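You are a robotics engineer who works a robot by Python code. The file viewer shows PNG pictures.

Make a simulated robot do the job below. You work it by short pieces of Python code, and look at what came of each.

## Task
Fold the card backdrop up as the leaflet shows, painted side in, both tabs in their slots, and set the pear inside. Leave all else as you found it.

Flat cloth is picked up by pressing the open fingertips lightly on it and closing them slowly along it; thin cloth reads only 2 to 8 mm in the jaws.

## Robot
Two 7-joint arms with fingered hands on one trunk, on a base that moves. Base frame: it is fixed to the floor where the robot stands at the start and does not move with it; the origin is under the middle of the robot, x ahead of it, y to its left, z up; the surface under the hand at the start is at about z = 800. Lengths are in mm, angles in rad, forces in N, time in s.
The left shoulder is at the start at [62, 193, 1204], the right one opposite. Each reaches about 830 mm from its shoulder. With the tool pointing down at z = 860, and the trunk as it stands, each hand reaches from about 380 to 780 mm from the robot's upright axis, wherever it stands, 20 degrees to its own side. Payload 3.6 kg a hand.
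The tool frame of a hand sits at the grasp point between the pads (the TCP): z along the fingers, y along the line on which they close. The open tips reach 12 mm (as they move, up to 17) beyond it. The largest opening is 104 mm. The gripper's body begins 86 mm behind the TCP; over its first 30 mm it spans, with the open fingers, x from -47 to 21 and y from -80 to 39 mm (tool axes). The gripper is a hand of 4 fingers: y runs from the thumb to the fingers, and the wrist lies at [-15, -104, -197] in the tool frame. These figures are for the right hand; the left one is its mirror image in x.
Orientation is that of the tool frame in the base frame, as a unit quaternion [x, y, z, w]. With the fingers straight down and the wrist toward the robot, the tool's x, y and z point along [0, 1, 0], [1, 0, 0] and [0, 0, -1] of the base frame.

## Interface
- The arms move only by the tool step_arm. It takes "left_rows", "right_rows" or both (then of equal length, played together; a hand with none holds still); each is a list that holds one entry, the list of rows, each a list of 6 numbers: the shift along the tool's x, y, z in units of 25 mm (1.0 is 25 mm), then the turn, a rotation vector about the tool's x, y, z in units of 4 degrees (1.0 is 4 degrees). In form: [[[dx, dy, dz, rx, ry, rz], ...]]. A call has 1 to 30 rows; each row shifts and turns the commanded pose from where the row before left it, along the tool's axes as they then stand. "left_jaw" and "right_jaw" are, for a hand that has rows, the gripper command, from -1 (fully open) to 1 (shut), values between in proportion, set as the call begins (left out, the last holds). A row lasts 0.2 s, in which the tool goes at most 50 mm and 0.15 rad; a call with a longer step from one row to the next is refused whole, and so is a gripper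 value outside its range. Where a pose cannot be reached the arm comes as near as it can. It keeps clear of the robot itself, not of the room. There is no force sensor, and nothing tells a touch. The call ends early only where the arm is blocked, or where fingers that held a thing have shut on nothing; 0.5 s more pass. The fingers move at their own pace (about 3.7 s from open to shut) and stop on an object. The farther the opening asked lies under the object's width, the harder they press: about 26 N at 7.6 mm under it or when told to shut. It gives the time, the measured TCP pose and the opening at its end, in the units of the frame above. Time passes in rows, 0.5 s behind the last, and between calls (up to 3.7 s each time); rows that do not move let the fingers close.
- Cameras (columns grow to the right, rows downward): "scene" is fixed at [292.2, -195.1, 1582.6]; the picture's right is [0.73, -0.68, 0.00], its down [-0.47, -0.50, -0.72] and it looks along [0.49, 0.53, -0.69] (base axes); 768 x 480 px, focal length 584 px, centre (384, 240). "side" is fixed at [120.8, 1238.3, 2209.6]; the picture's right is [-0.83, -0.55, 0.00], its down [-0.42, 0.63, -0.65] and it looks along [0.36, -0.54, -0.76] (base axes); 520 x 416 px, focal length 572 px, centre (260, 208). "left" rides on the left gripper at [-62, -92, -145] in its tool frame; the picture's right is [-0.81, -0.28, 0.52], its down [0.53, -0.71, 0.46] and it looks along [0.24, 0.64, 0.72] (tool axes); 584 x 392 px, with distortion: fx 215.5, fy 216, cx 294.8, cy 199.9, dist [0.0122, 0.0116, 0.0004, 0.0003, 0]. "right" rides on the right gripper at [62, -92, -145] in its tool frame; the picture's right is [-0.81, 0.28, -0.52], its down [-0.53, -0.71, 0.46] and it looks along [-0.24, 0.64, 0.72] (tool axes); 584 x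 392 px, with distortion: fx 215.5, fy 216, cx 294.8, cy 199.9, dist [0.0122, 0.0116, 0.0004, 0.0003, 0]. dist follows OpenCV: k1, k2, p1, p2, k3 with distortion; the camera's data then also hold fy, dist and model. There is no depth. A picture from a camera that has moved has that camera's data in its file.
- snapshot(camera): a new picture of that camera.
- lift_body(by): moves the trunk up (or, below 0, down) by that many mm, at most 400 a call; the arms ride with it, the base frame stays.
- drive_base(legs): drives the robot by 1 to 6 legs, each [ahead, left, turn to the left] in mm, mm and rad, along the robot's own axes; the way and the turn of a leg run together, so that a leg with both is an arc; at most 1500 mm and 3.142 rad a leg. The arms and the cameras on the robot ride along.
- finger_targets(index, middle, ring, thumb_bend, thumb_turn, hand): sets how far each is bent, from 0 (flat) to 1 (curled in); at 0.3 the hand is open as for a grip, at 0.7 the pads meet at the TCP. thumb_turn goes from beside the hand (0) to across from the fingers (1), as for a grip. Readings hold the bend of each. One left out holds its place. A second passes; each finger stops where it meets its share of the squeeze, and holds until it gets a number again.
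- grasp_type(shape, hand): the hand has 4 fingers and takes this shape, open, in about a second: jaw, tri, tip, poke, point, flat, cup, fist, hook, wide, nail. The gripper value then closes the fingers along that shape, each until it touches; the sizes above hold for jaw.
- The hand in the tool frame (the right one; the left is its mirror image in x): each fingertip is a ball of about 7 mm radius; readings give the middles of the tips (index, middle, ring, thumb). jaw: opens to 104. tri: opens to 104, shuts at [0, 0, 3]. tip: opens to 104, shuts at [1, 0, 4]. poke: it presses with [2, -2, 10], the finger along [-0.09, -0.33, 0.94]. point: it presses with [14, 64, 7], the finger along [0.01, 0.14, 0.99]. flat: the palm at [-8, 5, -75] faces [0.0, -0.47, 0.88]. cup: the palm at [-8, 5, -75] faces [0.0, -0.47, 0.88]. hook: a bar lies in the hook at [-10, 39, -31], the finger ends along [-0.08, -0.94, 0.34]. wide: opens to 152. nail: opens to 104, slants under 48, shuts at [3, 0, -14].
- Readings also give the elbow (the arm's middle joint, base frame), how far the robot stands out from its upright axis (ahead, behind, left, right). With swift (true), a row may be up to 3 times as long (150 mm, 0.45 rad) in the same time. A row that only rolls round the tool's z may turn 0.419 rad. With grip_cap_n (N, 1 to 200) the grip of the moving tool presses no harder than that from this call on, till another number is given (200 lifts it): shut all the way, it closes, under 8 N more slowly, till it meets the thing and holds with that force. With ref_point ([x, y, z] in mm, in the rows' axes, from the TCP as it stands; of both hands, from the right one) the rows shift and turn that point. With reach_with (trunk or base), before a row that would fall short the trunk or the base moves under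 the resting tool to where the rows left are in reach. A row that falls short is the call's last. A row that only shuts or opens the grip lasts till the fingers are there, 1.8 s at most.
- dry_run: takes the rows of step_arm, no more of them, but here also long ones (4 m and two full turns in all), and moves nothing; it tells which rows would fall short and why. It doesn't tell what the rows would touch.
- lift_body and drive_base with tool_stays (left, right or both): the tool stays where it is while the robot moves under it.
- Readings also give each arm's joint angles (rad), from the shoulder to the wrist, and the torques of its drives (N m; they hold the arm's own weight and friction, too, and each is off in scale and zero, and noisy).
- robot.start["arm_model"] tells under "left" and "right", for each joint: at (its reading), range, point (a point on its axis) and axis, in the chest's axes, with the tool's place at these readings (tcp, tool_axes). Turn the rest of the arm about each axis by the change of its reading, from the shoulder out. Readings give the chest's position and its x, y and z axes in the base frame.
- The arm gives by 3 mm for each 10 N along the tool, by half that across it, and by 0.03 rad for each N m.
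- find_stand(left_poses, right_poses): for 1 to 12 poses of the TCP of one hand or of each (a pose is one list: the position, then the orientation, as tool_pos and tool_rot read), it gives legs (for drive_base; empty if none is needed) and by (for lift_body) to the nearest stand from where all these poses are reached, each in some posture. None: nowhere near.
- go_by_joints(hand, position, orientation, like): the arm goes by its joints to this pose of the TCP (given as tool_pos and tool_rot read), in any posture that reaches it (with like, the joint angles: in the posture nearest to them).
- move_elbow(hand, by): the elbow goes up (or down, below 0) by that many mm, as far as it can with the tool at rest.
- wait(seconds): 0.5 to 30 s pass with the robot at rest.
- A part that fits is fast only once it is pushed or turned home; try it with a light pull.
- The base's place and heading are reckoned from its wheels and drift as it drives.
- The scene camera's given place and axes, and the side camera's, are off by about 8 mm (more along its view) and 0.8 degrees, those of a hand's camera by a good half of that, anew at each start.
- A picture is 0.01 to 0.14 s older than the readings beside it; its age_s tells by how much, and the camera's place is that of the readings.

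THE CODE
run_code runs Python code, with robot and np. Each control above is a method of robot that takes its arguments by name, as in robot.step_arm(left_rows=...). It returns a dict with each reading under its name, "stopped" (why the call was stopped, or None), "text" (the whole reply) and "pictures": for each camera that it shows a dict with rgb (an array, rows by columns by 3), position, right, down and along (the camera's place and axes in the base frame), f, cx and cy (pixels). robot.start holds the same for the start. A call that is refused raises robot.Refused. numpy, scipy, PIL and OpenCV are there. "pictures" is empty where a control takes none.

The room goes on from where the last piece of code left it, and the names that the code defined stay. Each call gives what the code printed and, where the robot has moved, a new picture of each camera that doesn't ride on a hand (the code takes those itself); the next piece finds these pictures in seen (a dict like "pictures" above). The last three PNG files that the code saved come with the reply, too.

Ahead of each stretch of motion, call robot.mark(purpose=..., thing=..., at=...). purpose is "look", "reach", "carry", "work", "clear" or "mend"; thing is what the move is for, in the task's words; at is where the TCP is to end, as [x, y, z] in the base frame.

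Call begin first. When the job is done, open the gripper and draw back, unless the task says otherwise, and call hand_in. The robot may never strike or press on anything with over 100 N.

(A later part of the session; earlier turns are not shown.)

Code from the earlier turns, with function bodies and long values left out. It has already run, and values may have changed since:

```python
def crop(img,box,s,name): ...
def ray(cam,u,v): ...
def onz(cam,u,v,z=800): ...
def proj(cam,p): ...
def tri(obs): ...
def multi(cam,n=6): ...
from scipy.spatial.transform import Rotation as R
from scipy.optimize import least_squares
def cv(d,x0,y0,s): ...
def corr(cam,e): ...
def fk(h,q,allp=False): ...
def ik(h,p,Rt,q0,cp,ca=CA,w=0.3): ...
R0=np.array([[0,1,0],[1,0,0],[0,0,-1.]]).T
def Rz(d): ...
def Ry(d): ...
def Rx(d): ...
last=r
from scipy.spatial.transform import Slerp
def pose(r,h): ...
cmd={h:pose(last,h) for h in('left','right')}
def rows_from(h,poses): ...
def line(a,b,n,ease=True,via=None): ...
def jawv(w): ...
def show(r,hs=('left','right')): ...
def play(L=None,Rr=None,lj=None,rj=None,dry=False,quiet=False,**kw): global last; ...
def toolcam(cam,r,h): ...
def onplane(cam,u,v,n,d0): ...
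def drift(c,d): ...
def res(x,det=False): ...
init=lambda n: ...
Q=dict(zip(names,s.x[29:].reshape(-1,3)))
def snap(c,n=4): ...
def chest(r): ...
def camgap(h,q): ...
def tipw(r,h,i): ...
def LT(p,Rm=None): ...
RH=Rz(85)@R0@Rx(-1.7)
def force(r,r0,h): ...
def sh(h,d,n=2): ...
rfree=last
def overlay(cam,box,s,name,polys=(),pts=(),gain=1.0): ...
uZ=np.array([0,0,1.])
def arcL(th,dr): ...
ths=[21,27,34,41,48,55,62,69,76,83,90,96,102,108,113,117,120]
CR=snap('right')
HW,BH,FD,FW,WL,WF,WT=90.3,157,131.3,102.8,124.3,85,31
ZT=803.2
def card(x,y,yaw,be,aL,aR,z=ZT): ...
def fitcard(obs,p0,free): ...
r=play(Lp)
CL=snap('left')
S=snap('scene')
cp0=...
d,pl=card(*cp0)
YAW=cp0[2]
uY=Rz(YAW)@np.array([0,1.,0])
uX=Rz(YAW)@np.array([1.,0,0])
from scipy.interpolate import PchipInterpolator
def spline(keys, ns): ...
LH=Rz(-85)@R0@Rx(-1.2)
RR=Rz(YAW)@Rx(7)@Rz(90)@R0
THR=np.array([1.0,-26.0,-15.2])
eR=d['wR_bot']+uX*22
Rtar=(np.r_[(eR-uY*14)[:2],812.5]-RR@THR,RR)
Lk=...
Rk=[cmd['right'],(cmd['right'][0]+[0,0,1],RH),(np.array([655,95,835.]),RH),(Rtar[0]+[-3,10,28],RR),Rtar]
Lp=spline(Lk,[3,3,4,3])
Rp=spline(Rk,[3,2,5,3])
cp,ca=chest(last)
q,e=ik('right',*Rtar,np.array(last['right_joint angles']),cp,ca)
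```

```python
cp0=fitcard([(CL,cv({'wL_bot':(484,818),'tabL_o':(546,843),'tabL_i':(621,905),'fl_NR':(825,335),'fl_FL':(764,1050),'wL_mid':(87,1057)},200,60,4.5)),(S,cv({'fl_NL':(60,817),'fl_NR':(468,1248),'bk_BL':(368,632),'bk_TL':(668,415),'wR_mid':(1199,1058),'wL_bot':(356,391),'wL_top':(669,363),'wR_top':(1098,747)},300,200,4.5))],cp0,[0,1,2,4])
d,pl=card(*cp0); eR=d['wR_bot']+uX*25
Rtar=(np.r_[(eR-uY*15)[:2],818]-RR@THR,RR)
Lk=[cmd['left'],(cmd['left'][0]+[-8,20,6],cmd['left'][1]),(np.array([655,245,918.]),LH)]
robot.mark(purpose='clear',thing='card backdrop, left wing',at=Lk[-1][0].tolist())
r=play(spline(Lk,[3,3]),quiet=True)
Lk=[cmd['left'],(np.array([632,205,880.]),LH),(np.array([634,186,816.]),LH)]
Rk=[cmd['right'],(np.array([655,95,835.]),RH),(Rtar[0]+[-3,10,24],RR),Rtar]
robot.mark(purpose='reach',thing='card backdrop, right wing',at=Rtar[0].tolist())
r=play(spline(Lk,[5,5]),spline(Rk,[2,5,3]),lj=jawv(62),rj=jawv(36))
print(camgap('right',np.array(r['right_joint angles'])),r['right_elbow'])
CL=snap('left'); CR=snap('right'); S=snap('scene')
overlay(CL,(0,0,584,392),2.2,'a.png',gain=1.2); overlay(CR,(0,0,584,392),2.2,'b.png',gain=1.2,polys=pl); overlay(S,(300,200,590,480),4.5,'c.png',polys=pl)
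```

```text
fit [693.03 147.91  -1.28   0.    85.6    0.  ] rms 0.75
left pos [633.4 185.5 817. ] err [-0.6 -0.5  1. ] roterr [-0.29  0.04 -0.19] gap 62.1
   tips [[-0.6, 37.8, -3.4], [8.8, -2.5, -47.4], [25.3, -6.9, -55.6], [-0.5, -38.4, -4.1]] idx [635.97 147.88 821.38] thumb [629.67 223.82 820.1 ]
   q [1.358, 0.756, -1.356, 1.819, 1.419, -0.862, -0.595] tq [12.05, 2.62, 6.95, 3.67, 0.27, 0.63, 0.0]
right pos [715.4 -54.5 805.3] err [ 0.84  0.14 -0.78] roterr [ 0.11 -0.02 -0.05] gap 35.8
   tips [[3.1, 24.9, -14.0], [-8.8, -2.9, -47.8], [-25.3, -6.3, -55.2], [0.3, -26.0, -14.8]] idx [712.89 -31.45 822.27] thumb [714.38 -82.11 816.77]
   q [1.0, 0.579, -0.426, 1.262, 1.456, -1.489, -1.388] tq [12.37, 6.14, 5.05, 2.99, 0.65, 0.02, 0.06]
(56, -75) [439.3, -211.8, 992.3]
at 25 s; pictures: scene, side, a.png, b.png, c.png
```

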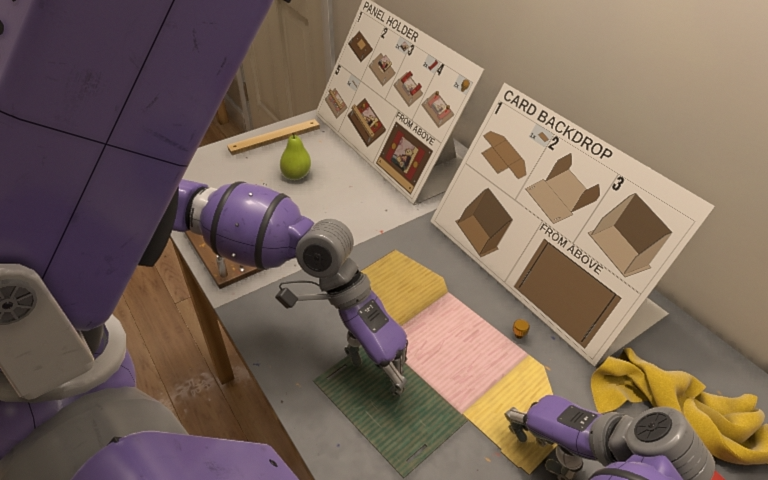

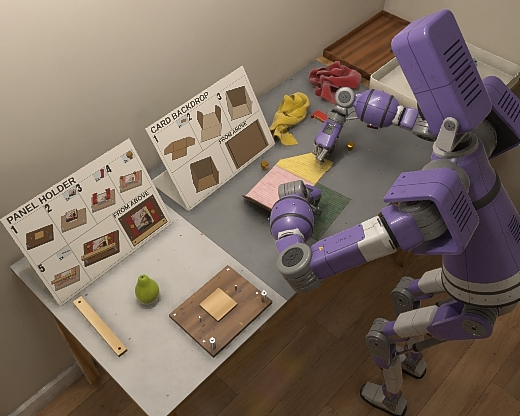

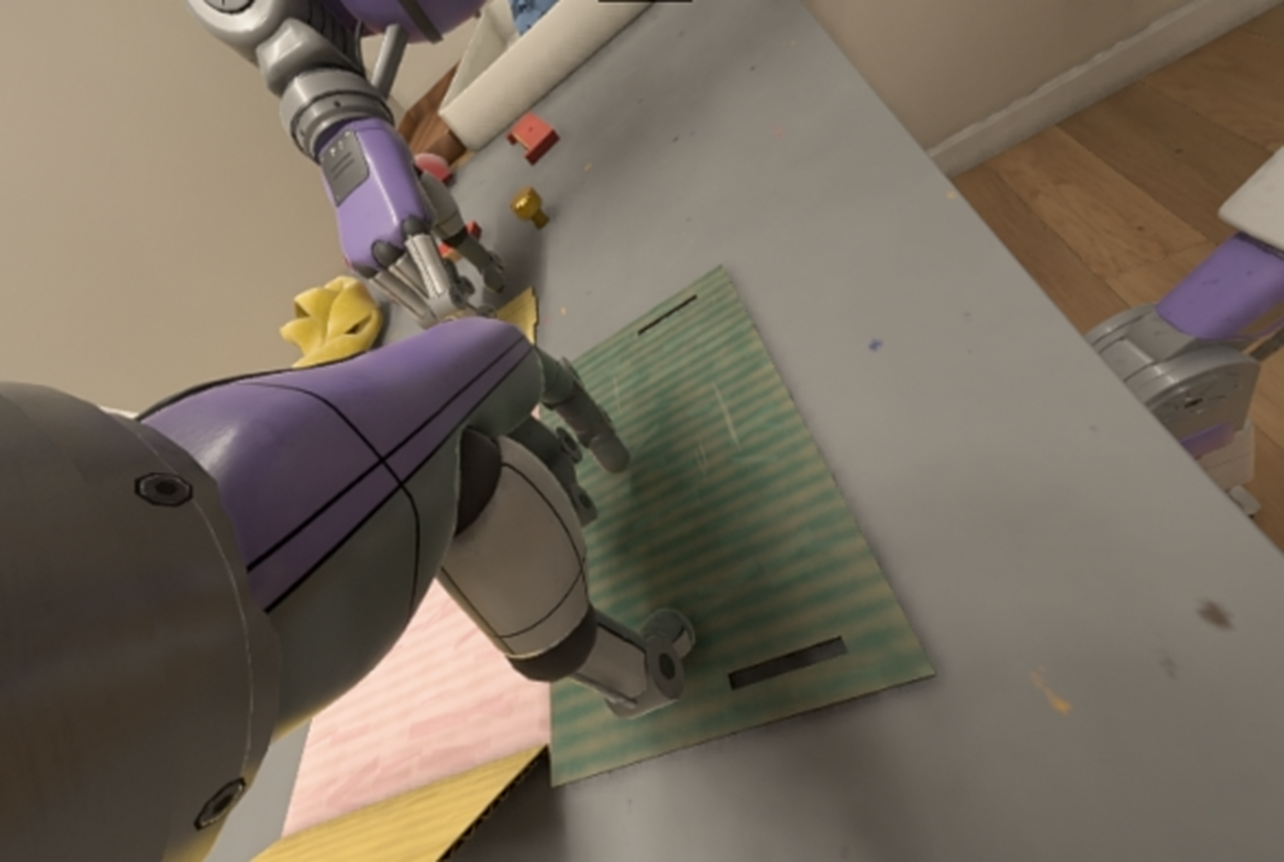

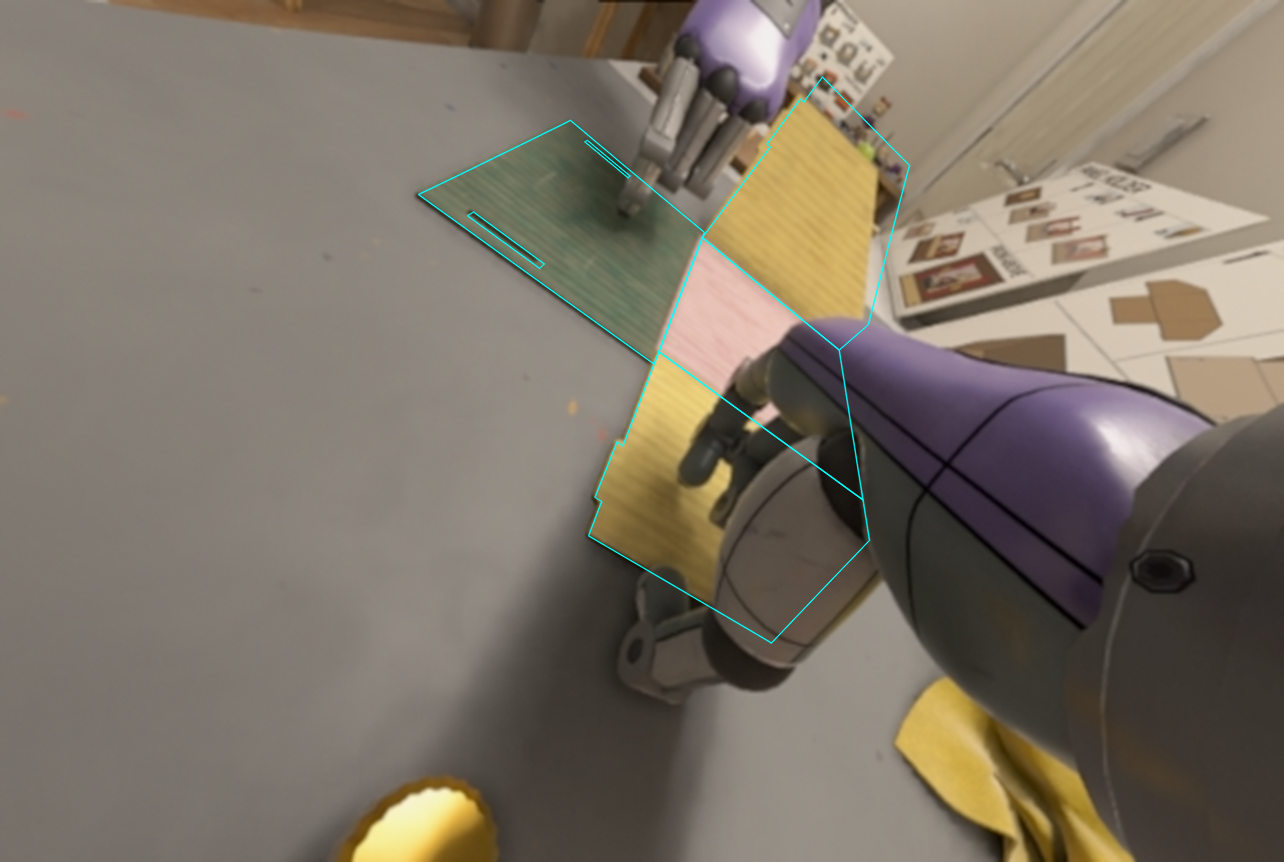

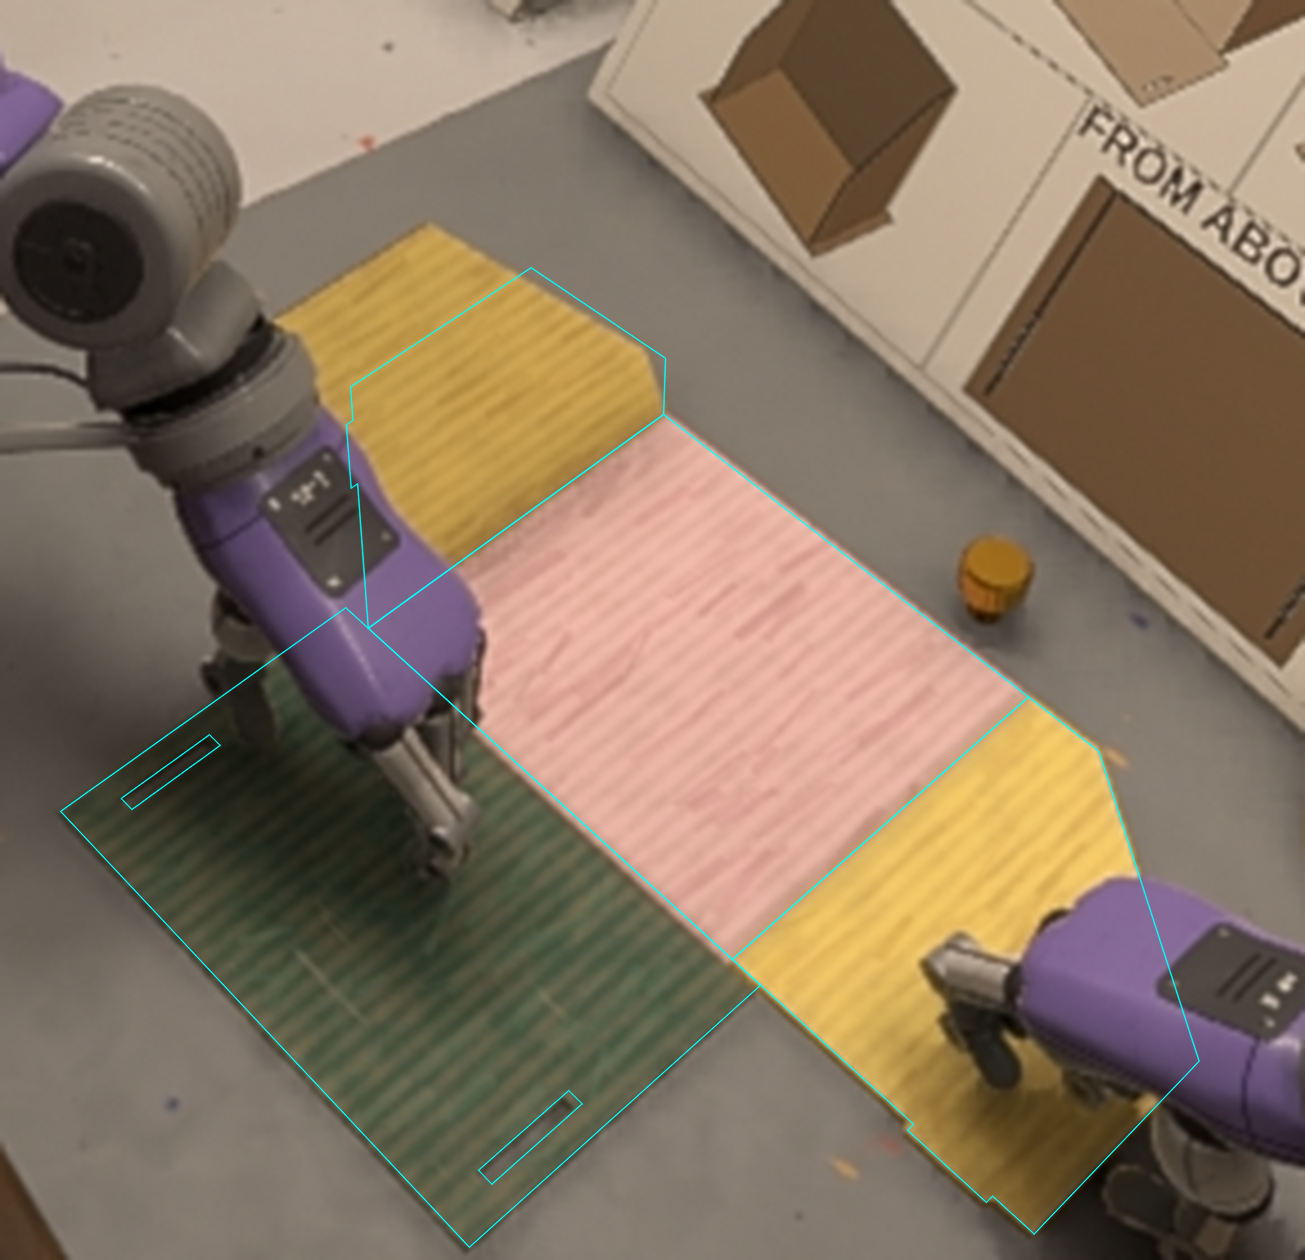

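```python
cp0=fitcard([(S,cv({'wL_mid':(429,224),'wL_top':(645,351)},300,200,4.5)),(CR,cv({'wL_bot':(802,93),'wL_mid':(877,168)},0,0,2.2))],cp0,[4])
rfree=last
LH=LH@Rx(0.4)
Lp=line(cmd['left'],(np.array([634,186,803.3]),LH),3); 
a=(np.array([714.5,-51.5,795.8]),RR); b=(np.array([714.6,-45.0,795.6]),RR)
R00=(b[0]+[0,0,0.8],RR)
def arcR(th,dr):
    t=np.radians(th); rho=124.2-dr
    return (R00[0]-uY*(rho*np.cos(t)-124.2)+uZ*rho*np.sin(t),R00[1])
Rp=line(cmd['right'],a,4)+line(a,b,4,False)+[arcR(*x) for x in[(-0.3,1.0),(-0.2,1.2),(2,1.4),(5,1.6),(9,1.7),(13,1.8),(17,1.9)]]
Lp+=[Lp[-1]]*(len(Rp)-len(Lp))
robot.mark(purpose='work',thing='card backdrop, right wing',at=Rp[-1][0].tolist())
r=play(Lp,Rp)
for h in('left','right'): print(h,'F',force(r,rfree,h))
CR=snap('right'); d,pl=card(*cp0[:5],16)
overlay(CR,(150,20,450,330),4,'b.png',gain=1.3,polys=pl)
```

```text
fit [693.03 147.91  -1.28   0.    60.04   0.  ] rms 0.62
left pos [634.4 186.1 808.7] err [0.4 0.1 5.4] roterr [ 0.59 -0.4   0.05] gap 62.0
   tips [[-0.6, 37.8, -3.4], [8.8, -2.5, -47.4], [25.3, -6.9, -55.6], [-0.5, -38.4, -4.1]] idx [637.1  148.41 812.26] thumb [630.49 224.32 812.63]
   q [1.354, 0.74, -1.365, 1.803, 1.384, -0.864, -0.576] tq [8.81, 1.0, 3.75, 1.28, -0.18, 0.64, -0.17]
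right pos [717.  -38.6 834.3] err [ 2.22 -0.84  2.14] roterr [-0.12 -0.02 -0.05] gap 36.3
   tips [[3.1, 24.9, -14.0], [-8.8, -2.9, -47.8], [-25.3, -6.3, -55.2], [1.9, -26.6, -15.2]] idx [714.49 -15.48 851.18] thumb [714.36 -66.77 846.2 ]
   q [1.019, 0.579, -0.426, 1.353, 1.449, -1.513, -1.283] tq [12.81, 2.34, 4.41, 3.68, 1.57, 0.08, 0.19]
left F [-2.34  5.01 12.82]
right F [ 0.71 -5.3  -0.29]
at 28 s; pictures: scene, side, b.png
```

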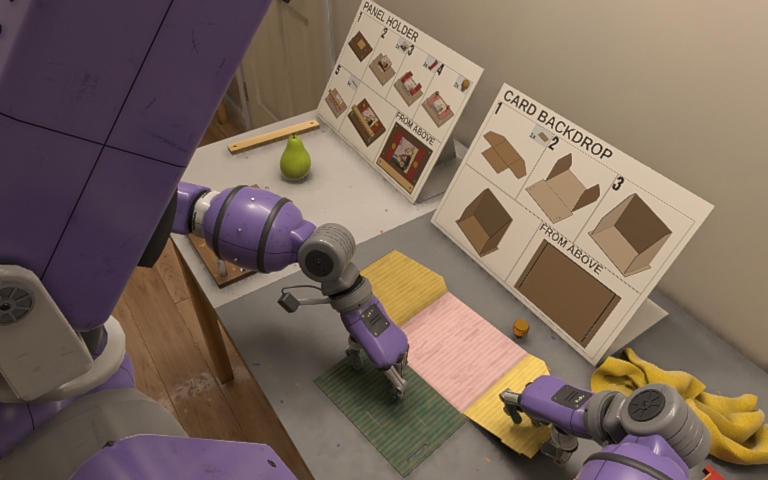

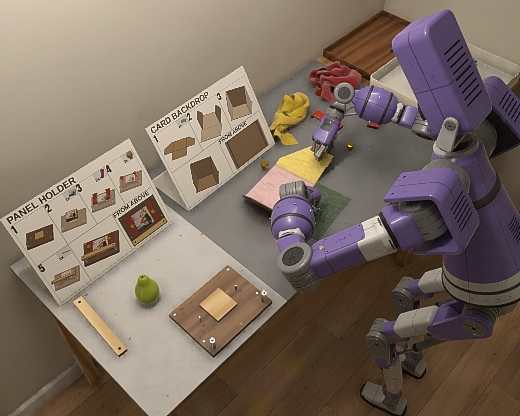

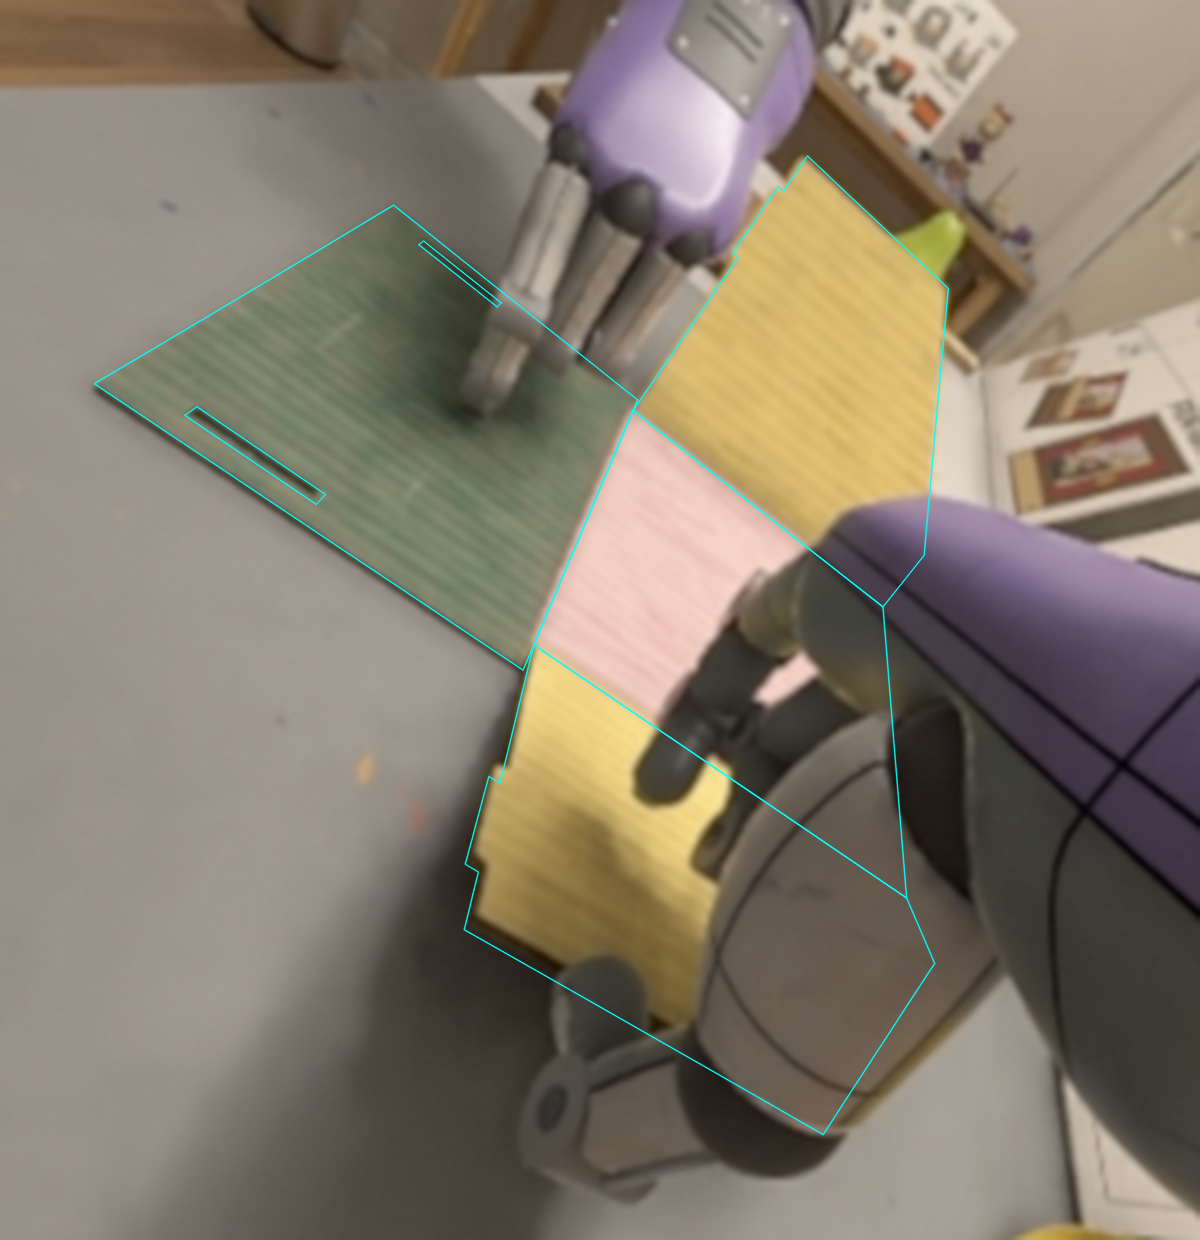

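```python
ths=[21,27,34,41,48,55,62,69,76,83,90,96,102,108,113,117,120,120,120]
Rp=[arcR(t,np.interp(t,[17,60,80,90,100,110,120],[1.9,2.4,3.3,4.3,6.3,9,11])) for t in ths]
Rp+=[arcR(t,11) for t in(116,108,99,89,79,70,62,57)]
Rp+=[(Rp[-1][0]+[0,-12,3],RR)]
robot.mark(purpose='work',thing='card backdrop, right wing',at=Rp[-1][0].tolist())
r=play(None,Rp)
CR=snap('right'); S=snap('scene'); d,pl=card(*cp0[:5],60)
overlay(CR,(150,20,450,330),4,'b.png',gain=1.3,polys=pl); overlay(S,(300,200,590,480),4.5,'c.png',polys=pl)
def grip(s,al,be,a=62,b=100,t0=14,back=0,cp=None,dy=0):
    cp=cp0 if cp is None else cp
    A=np.radians(al); t=np.radians(t0)
    ea=np.array([1.,0,0]); eb=np.array([0,s*np.cos(A),np.sin(A)]); n=np.array([0,-s*np.sin(A),np.cos(A)])
    z=-(np.cos(t)*eb+np.sin(t)*ea); Rm=np.array([np.cross(n,z),n,z]).T
    p=np.array([0,s*HW,0])+a*ea+b*eb-back*z+dy*n
    B=Rz(cp[2])@Ry(-be)
    return np.array([cp[0],cp[1],802.0])+B@p,B@Rm
cp,ca=chest(last)
for t0,a in((8,66),(14,62)):
  for h,s in(('left',1),('right',-1)):
    q=np.array(last[h+'_joint angles'])
    for al,be,bk in((60,0,50),(60,0,0),(90,0,0),(90,30,0),(90,55,0),(90,70,0),(90,90,0),(90,90,50)):
        g=grip(s,al,be,back=bk,t0=t0,a=a); q,e=ik(h,*g,q,cp,ca); print(t0,h,al,be,bk,g[0],q,round(e,1),camgap(h,q),ca@fk(h,q,True)[2][3]+cp)
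```

```text
left pos [634.7 186.  808.7] err [0.7 0.  5.4] roterr [ 0.59 -0.4   0.05] gap 61.8
   tips [[-0.6, 37.8, -3.4], [8.8, -2.5, -47.4], [25.3, -6.9, -55.6], [-0.6, -39.2, -5.6]] idx [637.4  148.31 812.26] thumb [630.61 225.02 814.12]
   q [1.354, 0.738, -1.365, 1.803, 1.384, -0.864, -0.578] tq [8.32, 2.02, 3.75, 1.73, -0.16, 0.57, -0.18]
right pos [715.7   4.3 896.8] err [-0.48 -1.23  2.46] roterr [-0.01 -0.13 -0.17] gap 35.8
   tips [[3.1, 24.9, -14.0], [-8.8, -2.9, -47.8], [-25.3, -6.3, -55.2], [1.5, -25.8, -15.0]] idx [713.21  27.39 913.72] thumb [713.4  -23.08 908.54]
   q [1.091, 0.555, -0.442, 1.515, 1.443, -1.56, -1.061] tq [13.1, 4.55, 5.34, 3.37, 0.67, 0.09, 0.17]
8 left 60 0 50 [769.64 311.3  931.48] [ 1.51  0.51 -0.82  0.63  2.1  -1.69 -1.58] 0.0 (46, -82) [ 531.    468.5  1087.51]
8 left 60 0 0 [762.13 286.7  888.6 ] [ 1.44  0.47 -0.83  0.63  2.08 -1.62 -1.63] 0.0 (52, -78) [ 526.45  456.43 1066.27]
8 left 90 0 0 [761.02 236.71 902.  ] [ 1.55  0.47 -1.04  1.08  1.7  -1.45 -1.07] 0.0 (61, -72) [ 539.22  453.25 1089.63]
8 left 90 30 0 [702.19 238.02 921.6 ] [ 1.26  0.84 -0.93  1.96  1.31 -1.05 -0.84] 0.0 (86, -38) [ 449.59  552.81 1064.37]
8 left 90 55 0 [650.99 239.16 913.42] [ 0.8   1.   -0.79  2.35  0.65 -0.75 -0.71] 0.0 (93, -9) [ 357.97  585.83 1036.32]
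8 left 90 70 0 [623.66 239.77 898.22] [ 0.37  0.94 -0.62  2.4   0.19 -0.52 -0.74] 0.0 (93, 9) [ 282.66  577.53 1005.46]
8 left 90 90 0 [595.06 240.41 868.  ] [-0.05  0.67 -0.41  2.21 -0.12 -0.   -1.05] 0.0 (80, 49) [177.21 519.   968.67]
8 left 90 90 50 [545.56 241.51 874.96] [-0.27  0.64 -0.34  2.3  -0.17  0.05 -1.1 ] 0.0 (77, 53) [128.54 514.99 991.38]
8 right 60 0 50 [762.29 -18.73 931.48] [ 1.33  0.42 -0.3   0.82  1.69 -1.77 -1.42] 0.0 (34, -88) [ 513.26 -169.97 1044.13]
8 right 60 0 0 [755.88   6.17 888.6 ] [ 1.26  0.38 -0.32  0.81  1.66 -1.7  -1.48] 0.0 (41, -85) [ 506.46 -156.38 1025.46]
8 right 90 0 0 [757.    56.16 902.  ] [ 1.35  0.31 -0.56  1.15  1.3  -1.67 -1.02] 0.0 (47, -82) [ 525.24 -131.31 1038.37]
8 right 90 30 0 [698.17  57.47 921.6 ] [ 0.94  0.52 -0.45  1.99  1.05 -1.44 -0.92] 0.0 (65, -67) [ 427.97 -193.44  973.28]
8 right 90 55 0 [646.97  58.61 913.42] [ 0.49  0.61 -0.39  2.38  0.65 -1.07 -1.05] 0.0 (83, -44) [ 311.81 -218.25  942.83]
8 right 90 70 0 [619.64  59.22 898.22] [ 0.17  0.61 -0.38  2.42  0.39 -0.69 -1.2 ] 0.0 (93, -12) [ 229.67 -218.92  943.68]
8 right 90 90 0 [591.04  59.85 868.  ] [-0.08  0.55 -0.41  2.22  0.16 -0.06 -1.43] 0.0 (83, 45) [ 160.98 -203.93  954.86]
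8 right 90 90 50 [541.54  60.96 874.96] [-0.27  0.55 -0.38  2.31  0.11  0.01 -1.48] 0.0 (80, 50) [ 115.26 -202.36  979.71]
14 left 60 0 50 [770.77 310.77 930.62] [ 1.7   0.36 -1.33  0.2   2.47 -1.82 -1.74] 4.1 (46, -82) [ 563.03  417.46 1120.52]
14 left 60 0 0 [758.13 286.79 888.6 ] [ 1.63  0.32 -1.33  0.19  2.47 -1.76 -1.79] 0.9 (52, -78) [ 558.78  405.16 1097.78]
14 left 90 0 0 [757.02 236.8  902.  ] [ 1.79  0.46 -1.54  0.94  2.14 -1.34 -1.16] 0.0 (67, -66) [ 558.01  447.86 1141.18]
14 left 90 30 0 [698.73 238.1  919.6 ] [ 1.72  0.92 -1.5   1.89  1.59 -0.82 -0.81] 0.0 (92, -18) [ 477.59  564.91 1145.76]
14 left 90 55 0 [648.69 239.22 910.15] [ 1.3   1.11 -1.31  2.32  0.67 -0.64 -0.43] 0.0 (93, 8) [ 401.95  602.14 1102.85]
14 left 90 70 0 [622.29 239.8  894.46] [ 0.86  1.13 -1.14  2.4  -0.01 -0.56 -0.24] 0.0 (92, 21) [ 348.73  606.16 1066.08]
14 left 90 90 0 [595.06 240.41 864.  ] [ 0.48  1.06 -1.09  2.26 -1.19 -0.49  0.36] 0.0 (81, 47) [ 294.18  593.98 1028.45]
14 left 90 90 50 [546.56 241.49 876.1 ] [ 0.37  1.12 -1.13  2.37 -1.3  -0.59  0.36] 0.0 (82, 45) [ 274.44  605.05 1044.49]
14 right 60 0 50 [763.44 -18.26 930.62] [ 1.46  0.36 -0.34  0.55  1.64 -1.86 -1.49] 0.0 (29, -89) [ 538.99 -150.79 1074.65]
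14 right 60 0 0 [751.89   6.26 888.6 ] [ 1.36  0.33 -0.34  0.61  1.63 -1.79 -1.52] 0.0 (35, -87) [ 526.99 -141.87 1046.8 ]
14 right 90 0 0 [753.    56.25 902.  ] [ 1.39  0.27 -0.56  1.02  1.31 -1.74 -1.02] 0.0 (42, -84) [ 534.99 -119.14 1048.3 ]
14 right 90 30 0 [694.71  57.55 919.6 ] [ 0.97  0.49 -0.44  1.93  1.1  -1.52 -0.89] 0.0 (61, -71) [ 438.96 -185.07  975.92]
14 right 90 55 0 [644.67  58.66 910.15] [ 0.54  0.59 -0.38  2.35  0.73 -1.18 -1.01] 0.0 (78, -52) [ 327.48 -214.08  943.03]
14 right 90 70 0 [618.27  59.25 894.46] [ 0.23  0.61 -0.38  2.43  0.47 -0.82 -1.16] 0.0 (91, -24) [ 244.56 -218.52  941.43]
14 right 90 90 0 [591.04  59.85 864.  ] [-0.06  0.57 -0.41  2.27  0.21 -0.19 -1.39] 0.0 (88, 33) [ 166.57 -207.73  954.82]
14 right 90 90 50 [542.54  60.94 876.1 ] [-0.26  0.56 -0.37  2.38  0.16 -0.15 -1.43] 0.0 (86, 37) [ 119.68 -206.31  979.39]
at 34 s; pictures: scene, side, b.png, c.png
```

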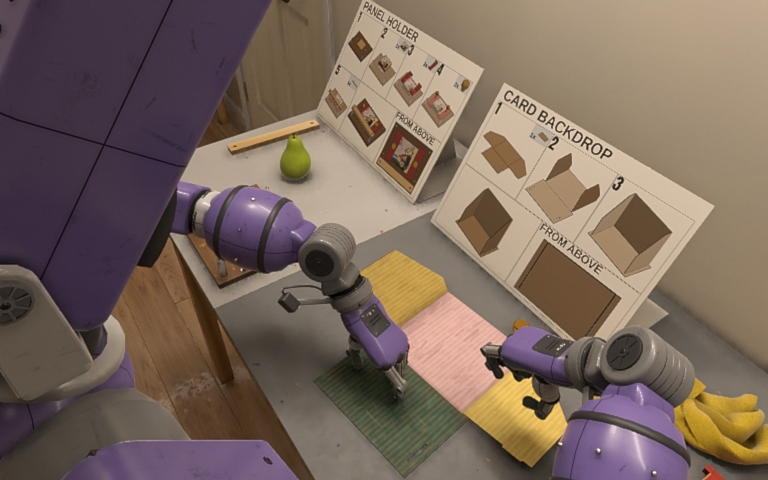

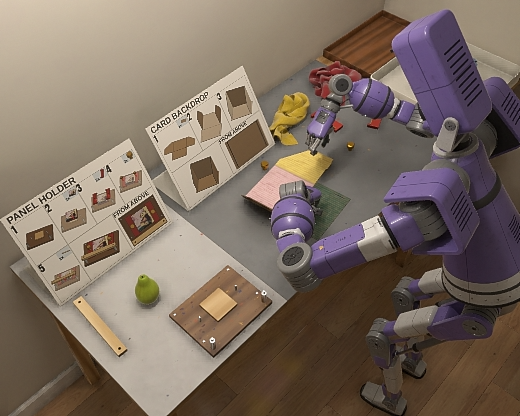

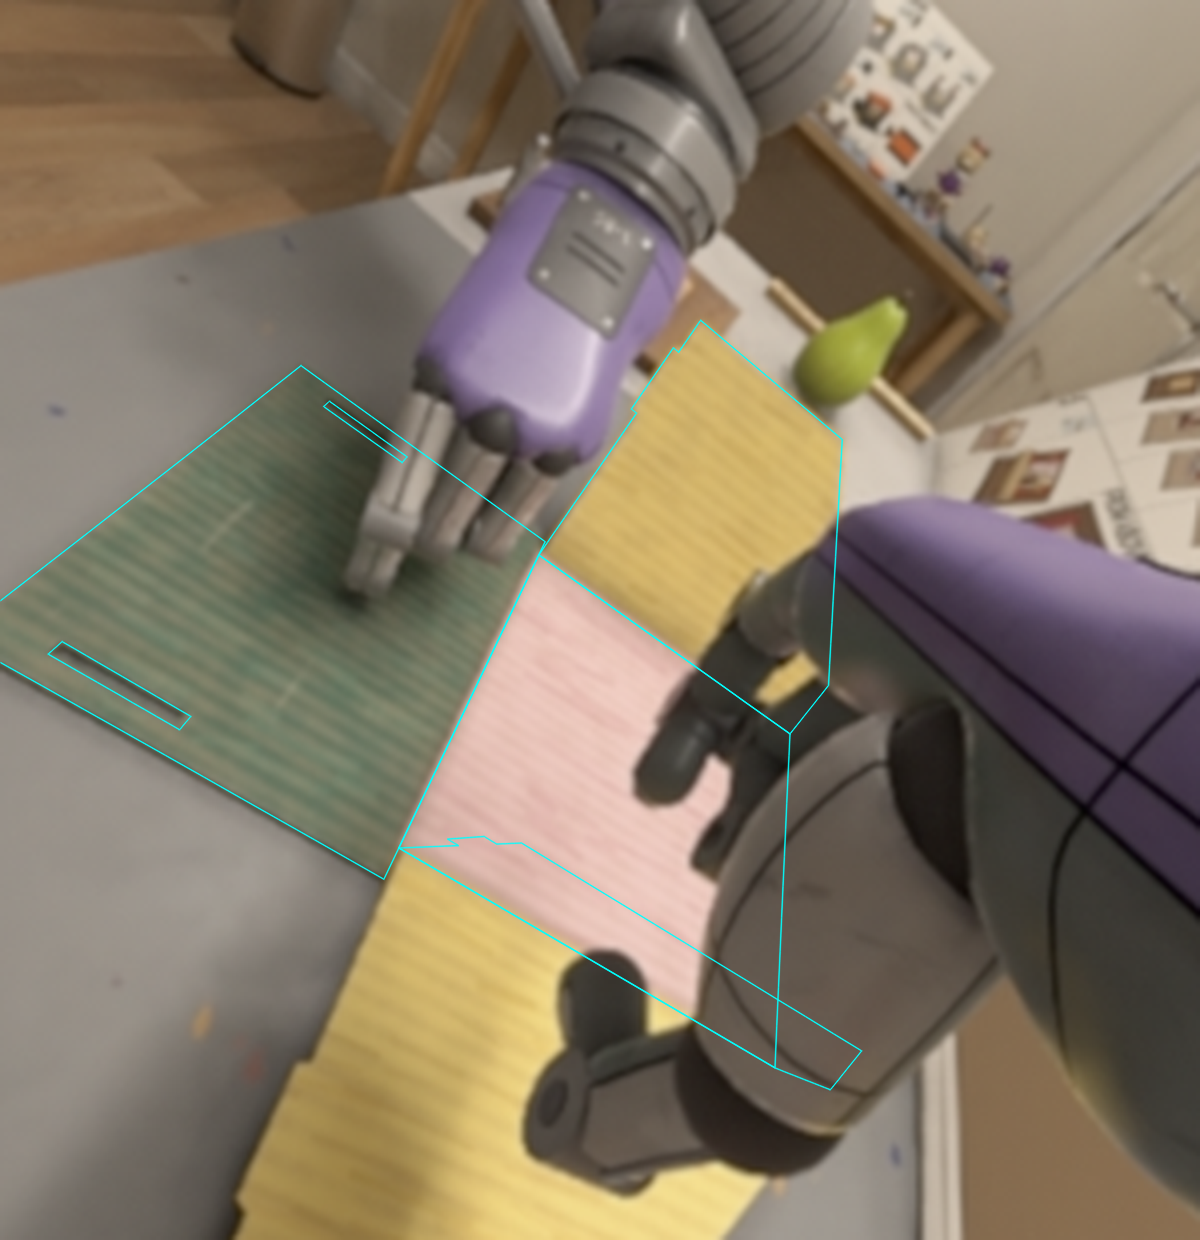

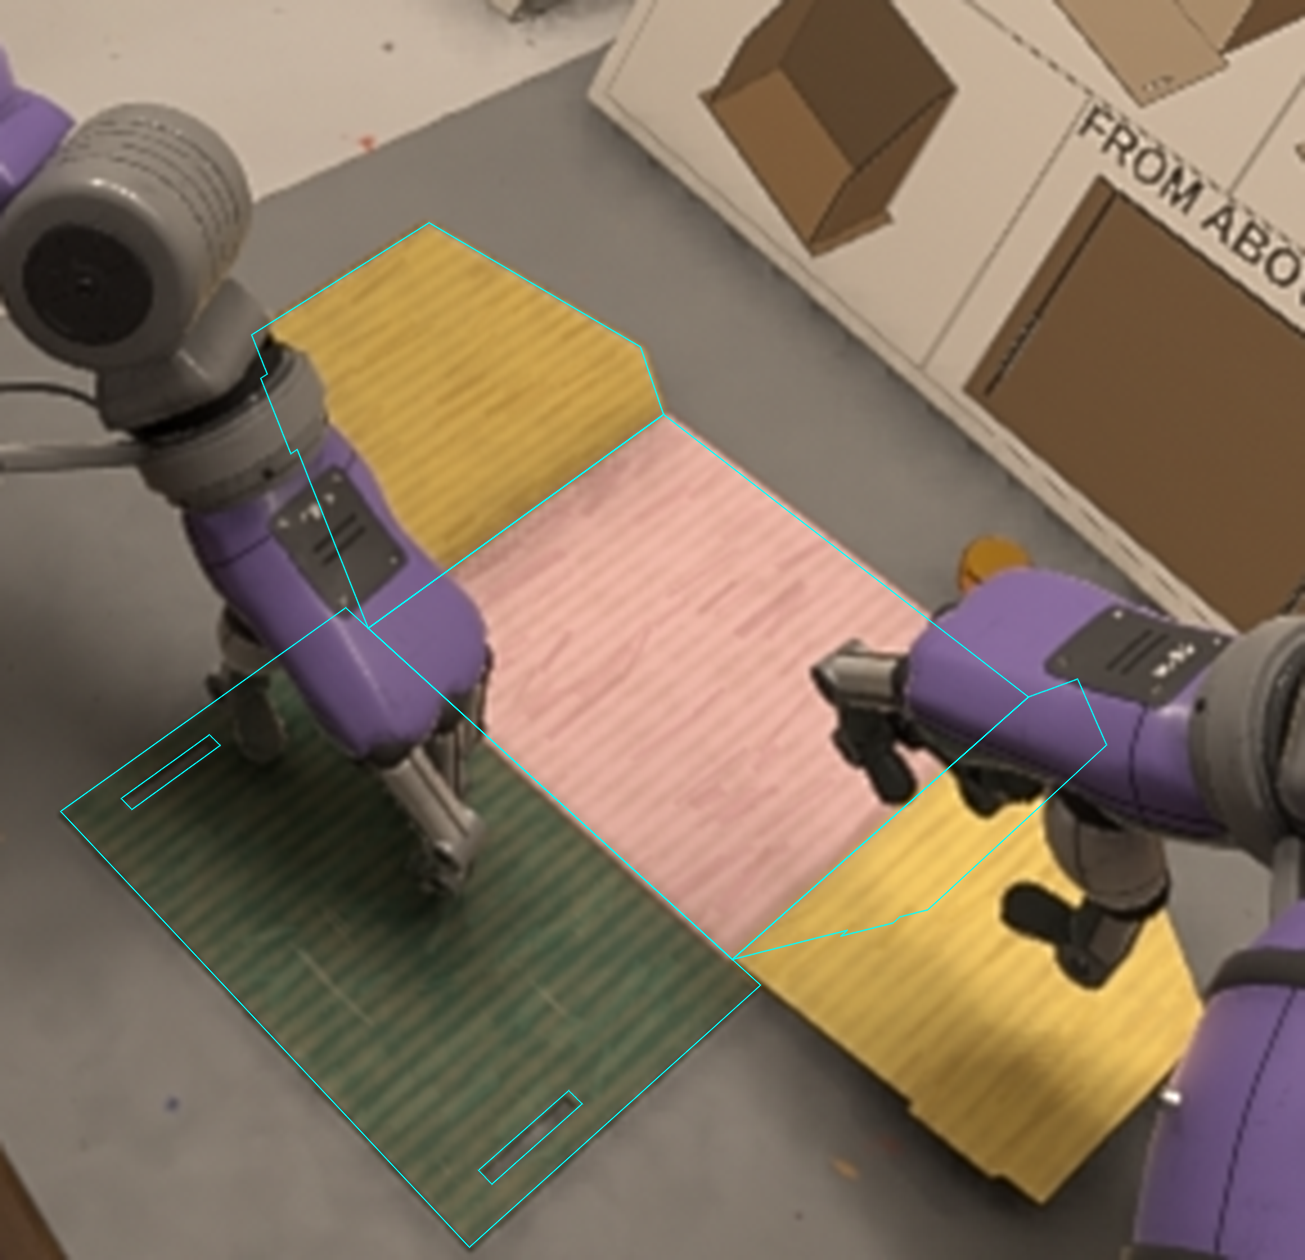

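```python
cp0=fitcard([(S,cv({'wR_bot':(1043,1202),'tabR_i':(909,1108),'tabR_o':(992,1175)},300,200,4.5)),(CR,cv({'tabR_i':(298,1062),'tabR_o':(237,1199)},150,20,4))],cp0,[5])
hR=np.array([cp0[0],cp0[1],803.2])-uY*HW+uX*26
def ballR(al,b=116,off=9.5):
    A=np.radians(al); eb=-uY*np.cos(A)+uZ*np.sin(A); n=uY*np.sin(A)+uZ*np.cos(A)
    return (hR+b*eb-off*n-RR@THR-[0,0,1.0],RR)
pre=(np.r_[(hR-uY*139)[:2],811]-RR@THR,RR); und=(np.r_[(hR-uY*116)[:2],811]-RR@THR,RR)
Rp=spline([cmd['right'],(pre[0]+[0,0,42],RR),pre],[4,3])+line(pre,und,3)+[ballR(t) for t in(11,15,21,28,35,42)]
print([p[0] for p in Rp])
robot.mark(purpose='mend',thing='card backdrop, right wing',at=Rp[-1][0].tolist())
r=play(None,Rp)
CR=snap('right'); d,pl=card(*cp0[:5],42)
overlay(CR,(150,20,450,330),4,'b.png',gain=1.3,polys=pl)
```

```text
fit [693.03 147.91  -1.28   0.    60.04   8.87] rms 0.72
[array([715.98,  -3.83, 888.58]), array([715.55, -24.41, 874.54]), array([715.12, -45.  , 857.09]), array([714.92, -54.35, 841.08]), array([714.92, -54.35, 824.12]), array([714.92, -54.35, 806.93]), array([714.92, -54.35, 799.08]), array([715.1 , -47.37, 799.08]), array([715.33, -38.34, 799.08]), array([715.51, -31.36, 799.08]), array([715.51, -31.04, 803.09]), array([715.54, -29.87, 811.13]), array([715.61, -27.06, 822.98]), array([715.74, -22.25, 836.35]), array([715.9 , -15.84, 849.03]), array([716.1 ,  -7.93, 860.84])]
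left pos [635.4 186.8 807.5] err [1.4 0.8 4.2] roterr [ 0.93 -0.38  0.16] gap 62.0
   tips [[-0.6, 37.8, -3.4], [8.8, -2.5, -47.4], [25.3, -6.9, -55.6], [-0.3, -38.6, -4.5]] idx [638.17 149.09 810.83] thumb [631.59 225.21 812.06]
   q [1.356, 0.74, -1.367, 1.803, 1.384, -0.867, -0.576] tq [7.7, 0.87, 3.78, 2.21, 0.16, 1.01, -0.21]
right pos [715.   -8.5 860.9] err [-1.1  -0.57  0.06] roterr [-0.01 -0.14 -0.05] gap 36.1
   tips [[3.1, 24.9, -14.0], [-8.8, -2.9, -47.8], [-25.3, -6.3, -55.2], [2.7, -21.9, -15.6]] idx [712.46  14.58 877.82] thumb [711.65 -32.06 873.71]
   q [1.042, 0.553, -0.436, 1.447, 1.429, -1.525, -1.164] tq [12.74, 3.71, 5.54, 3.73, 1.05, 0.13, 0.14]
at 38 s; pictures: scene, side, b.png
```

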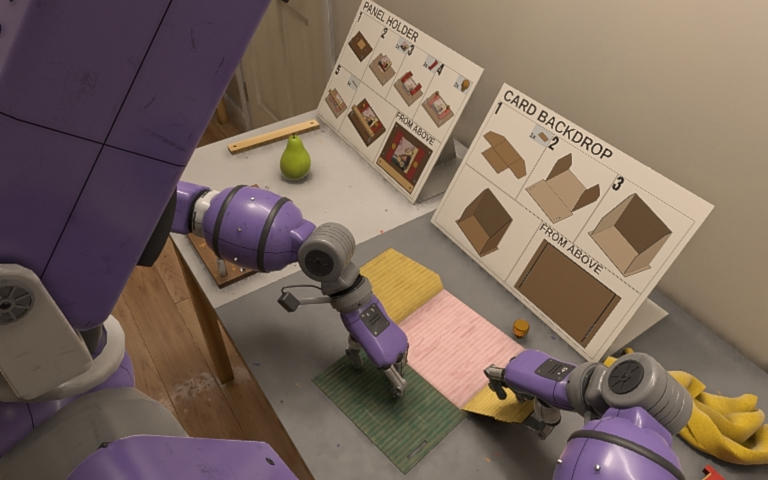

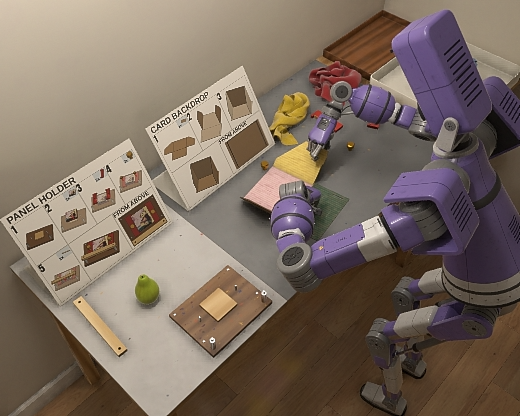

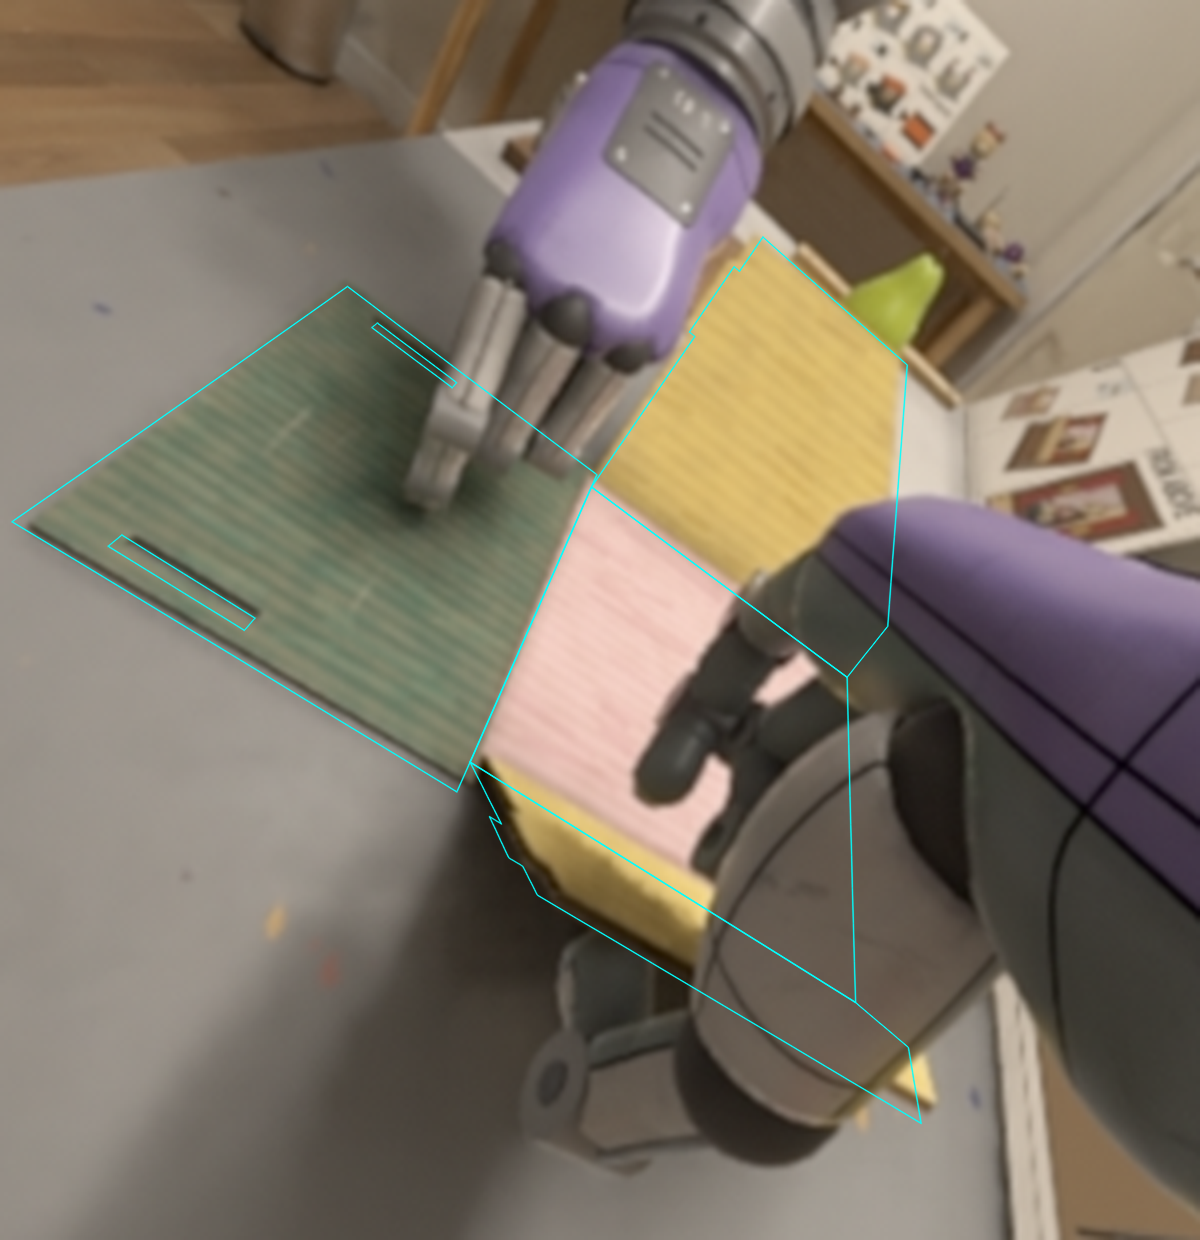

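```python
S=snap('scene'); CL=snap('left')
overlay(S,(300,230,590,480),4.5,'a.png'); overlay(CL,(200,60,450,380),4.5,'b.png',gain=1.3); overlay(CR,(240,180,360,330),8,'c.png',gain=1.8)
```

```text
at 38 s; pictures: a.png, b.png, c.png
```

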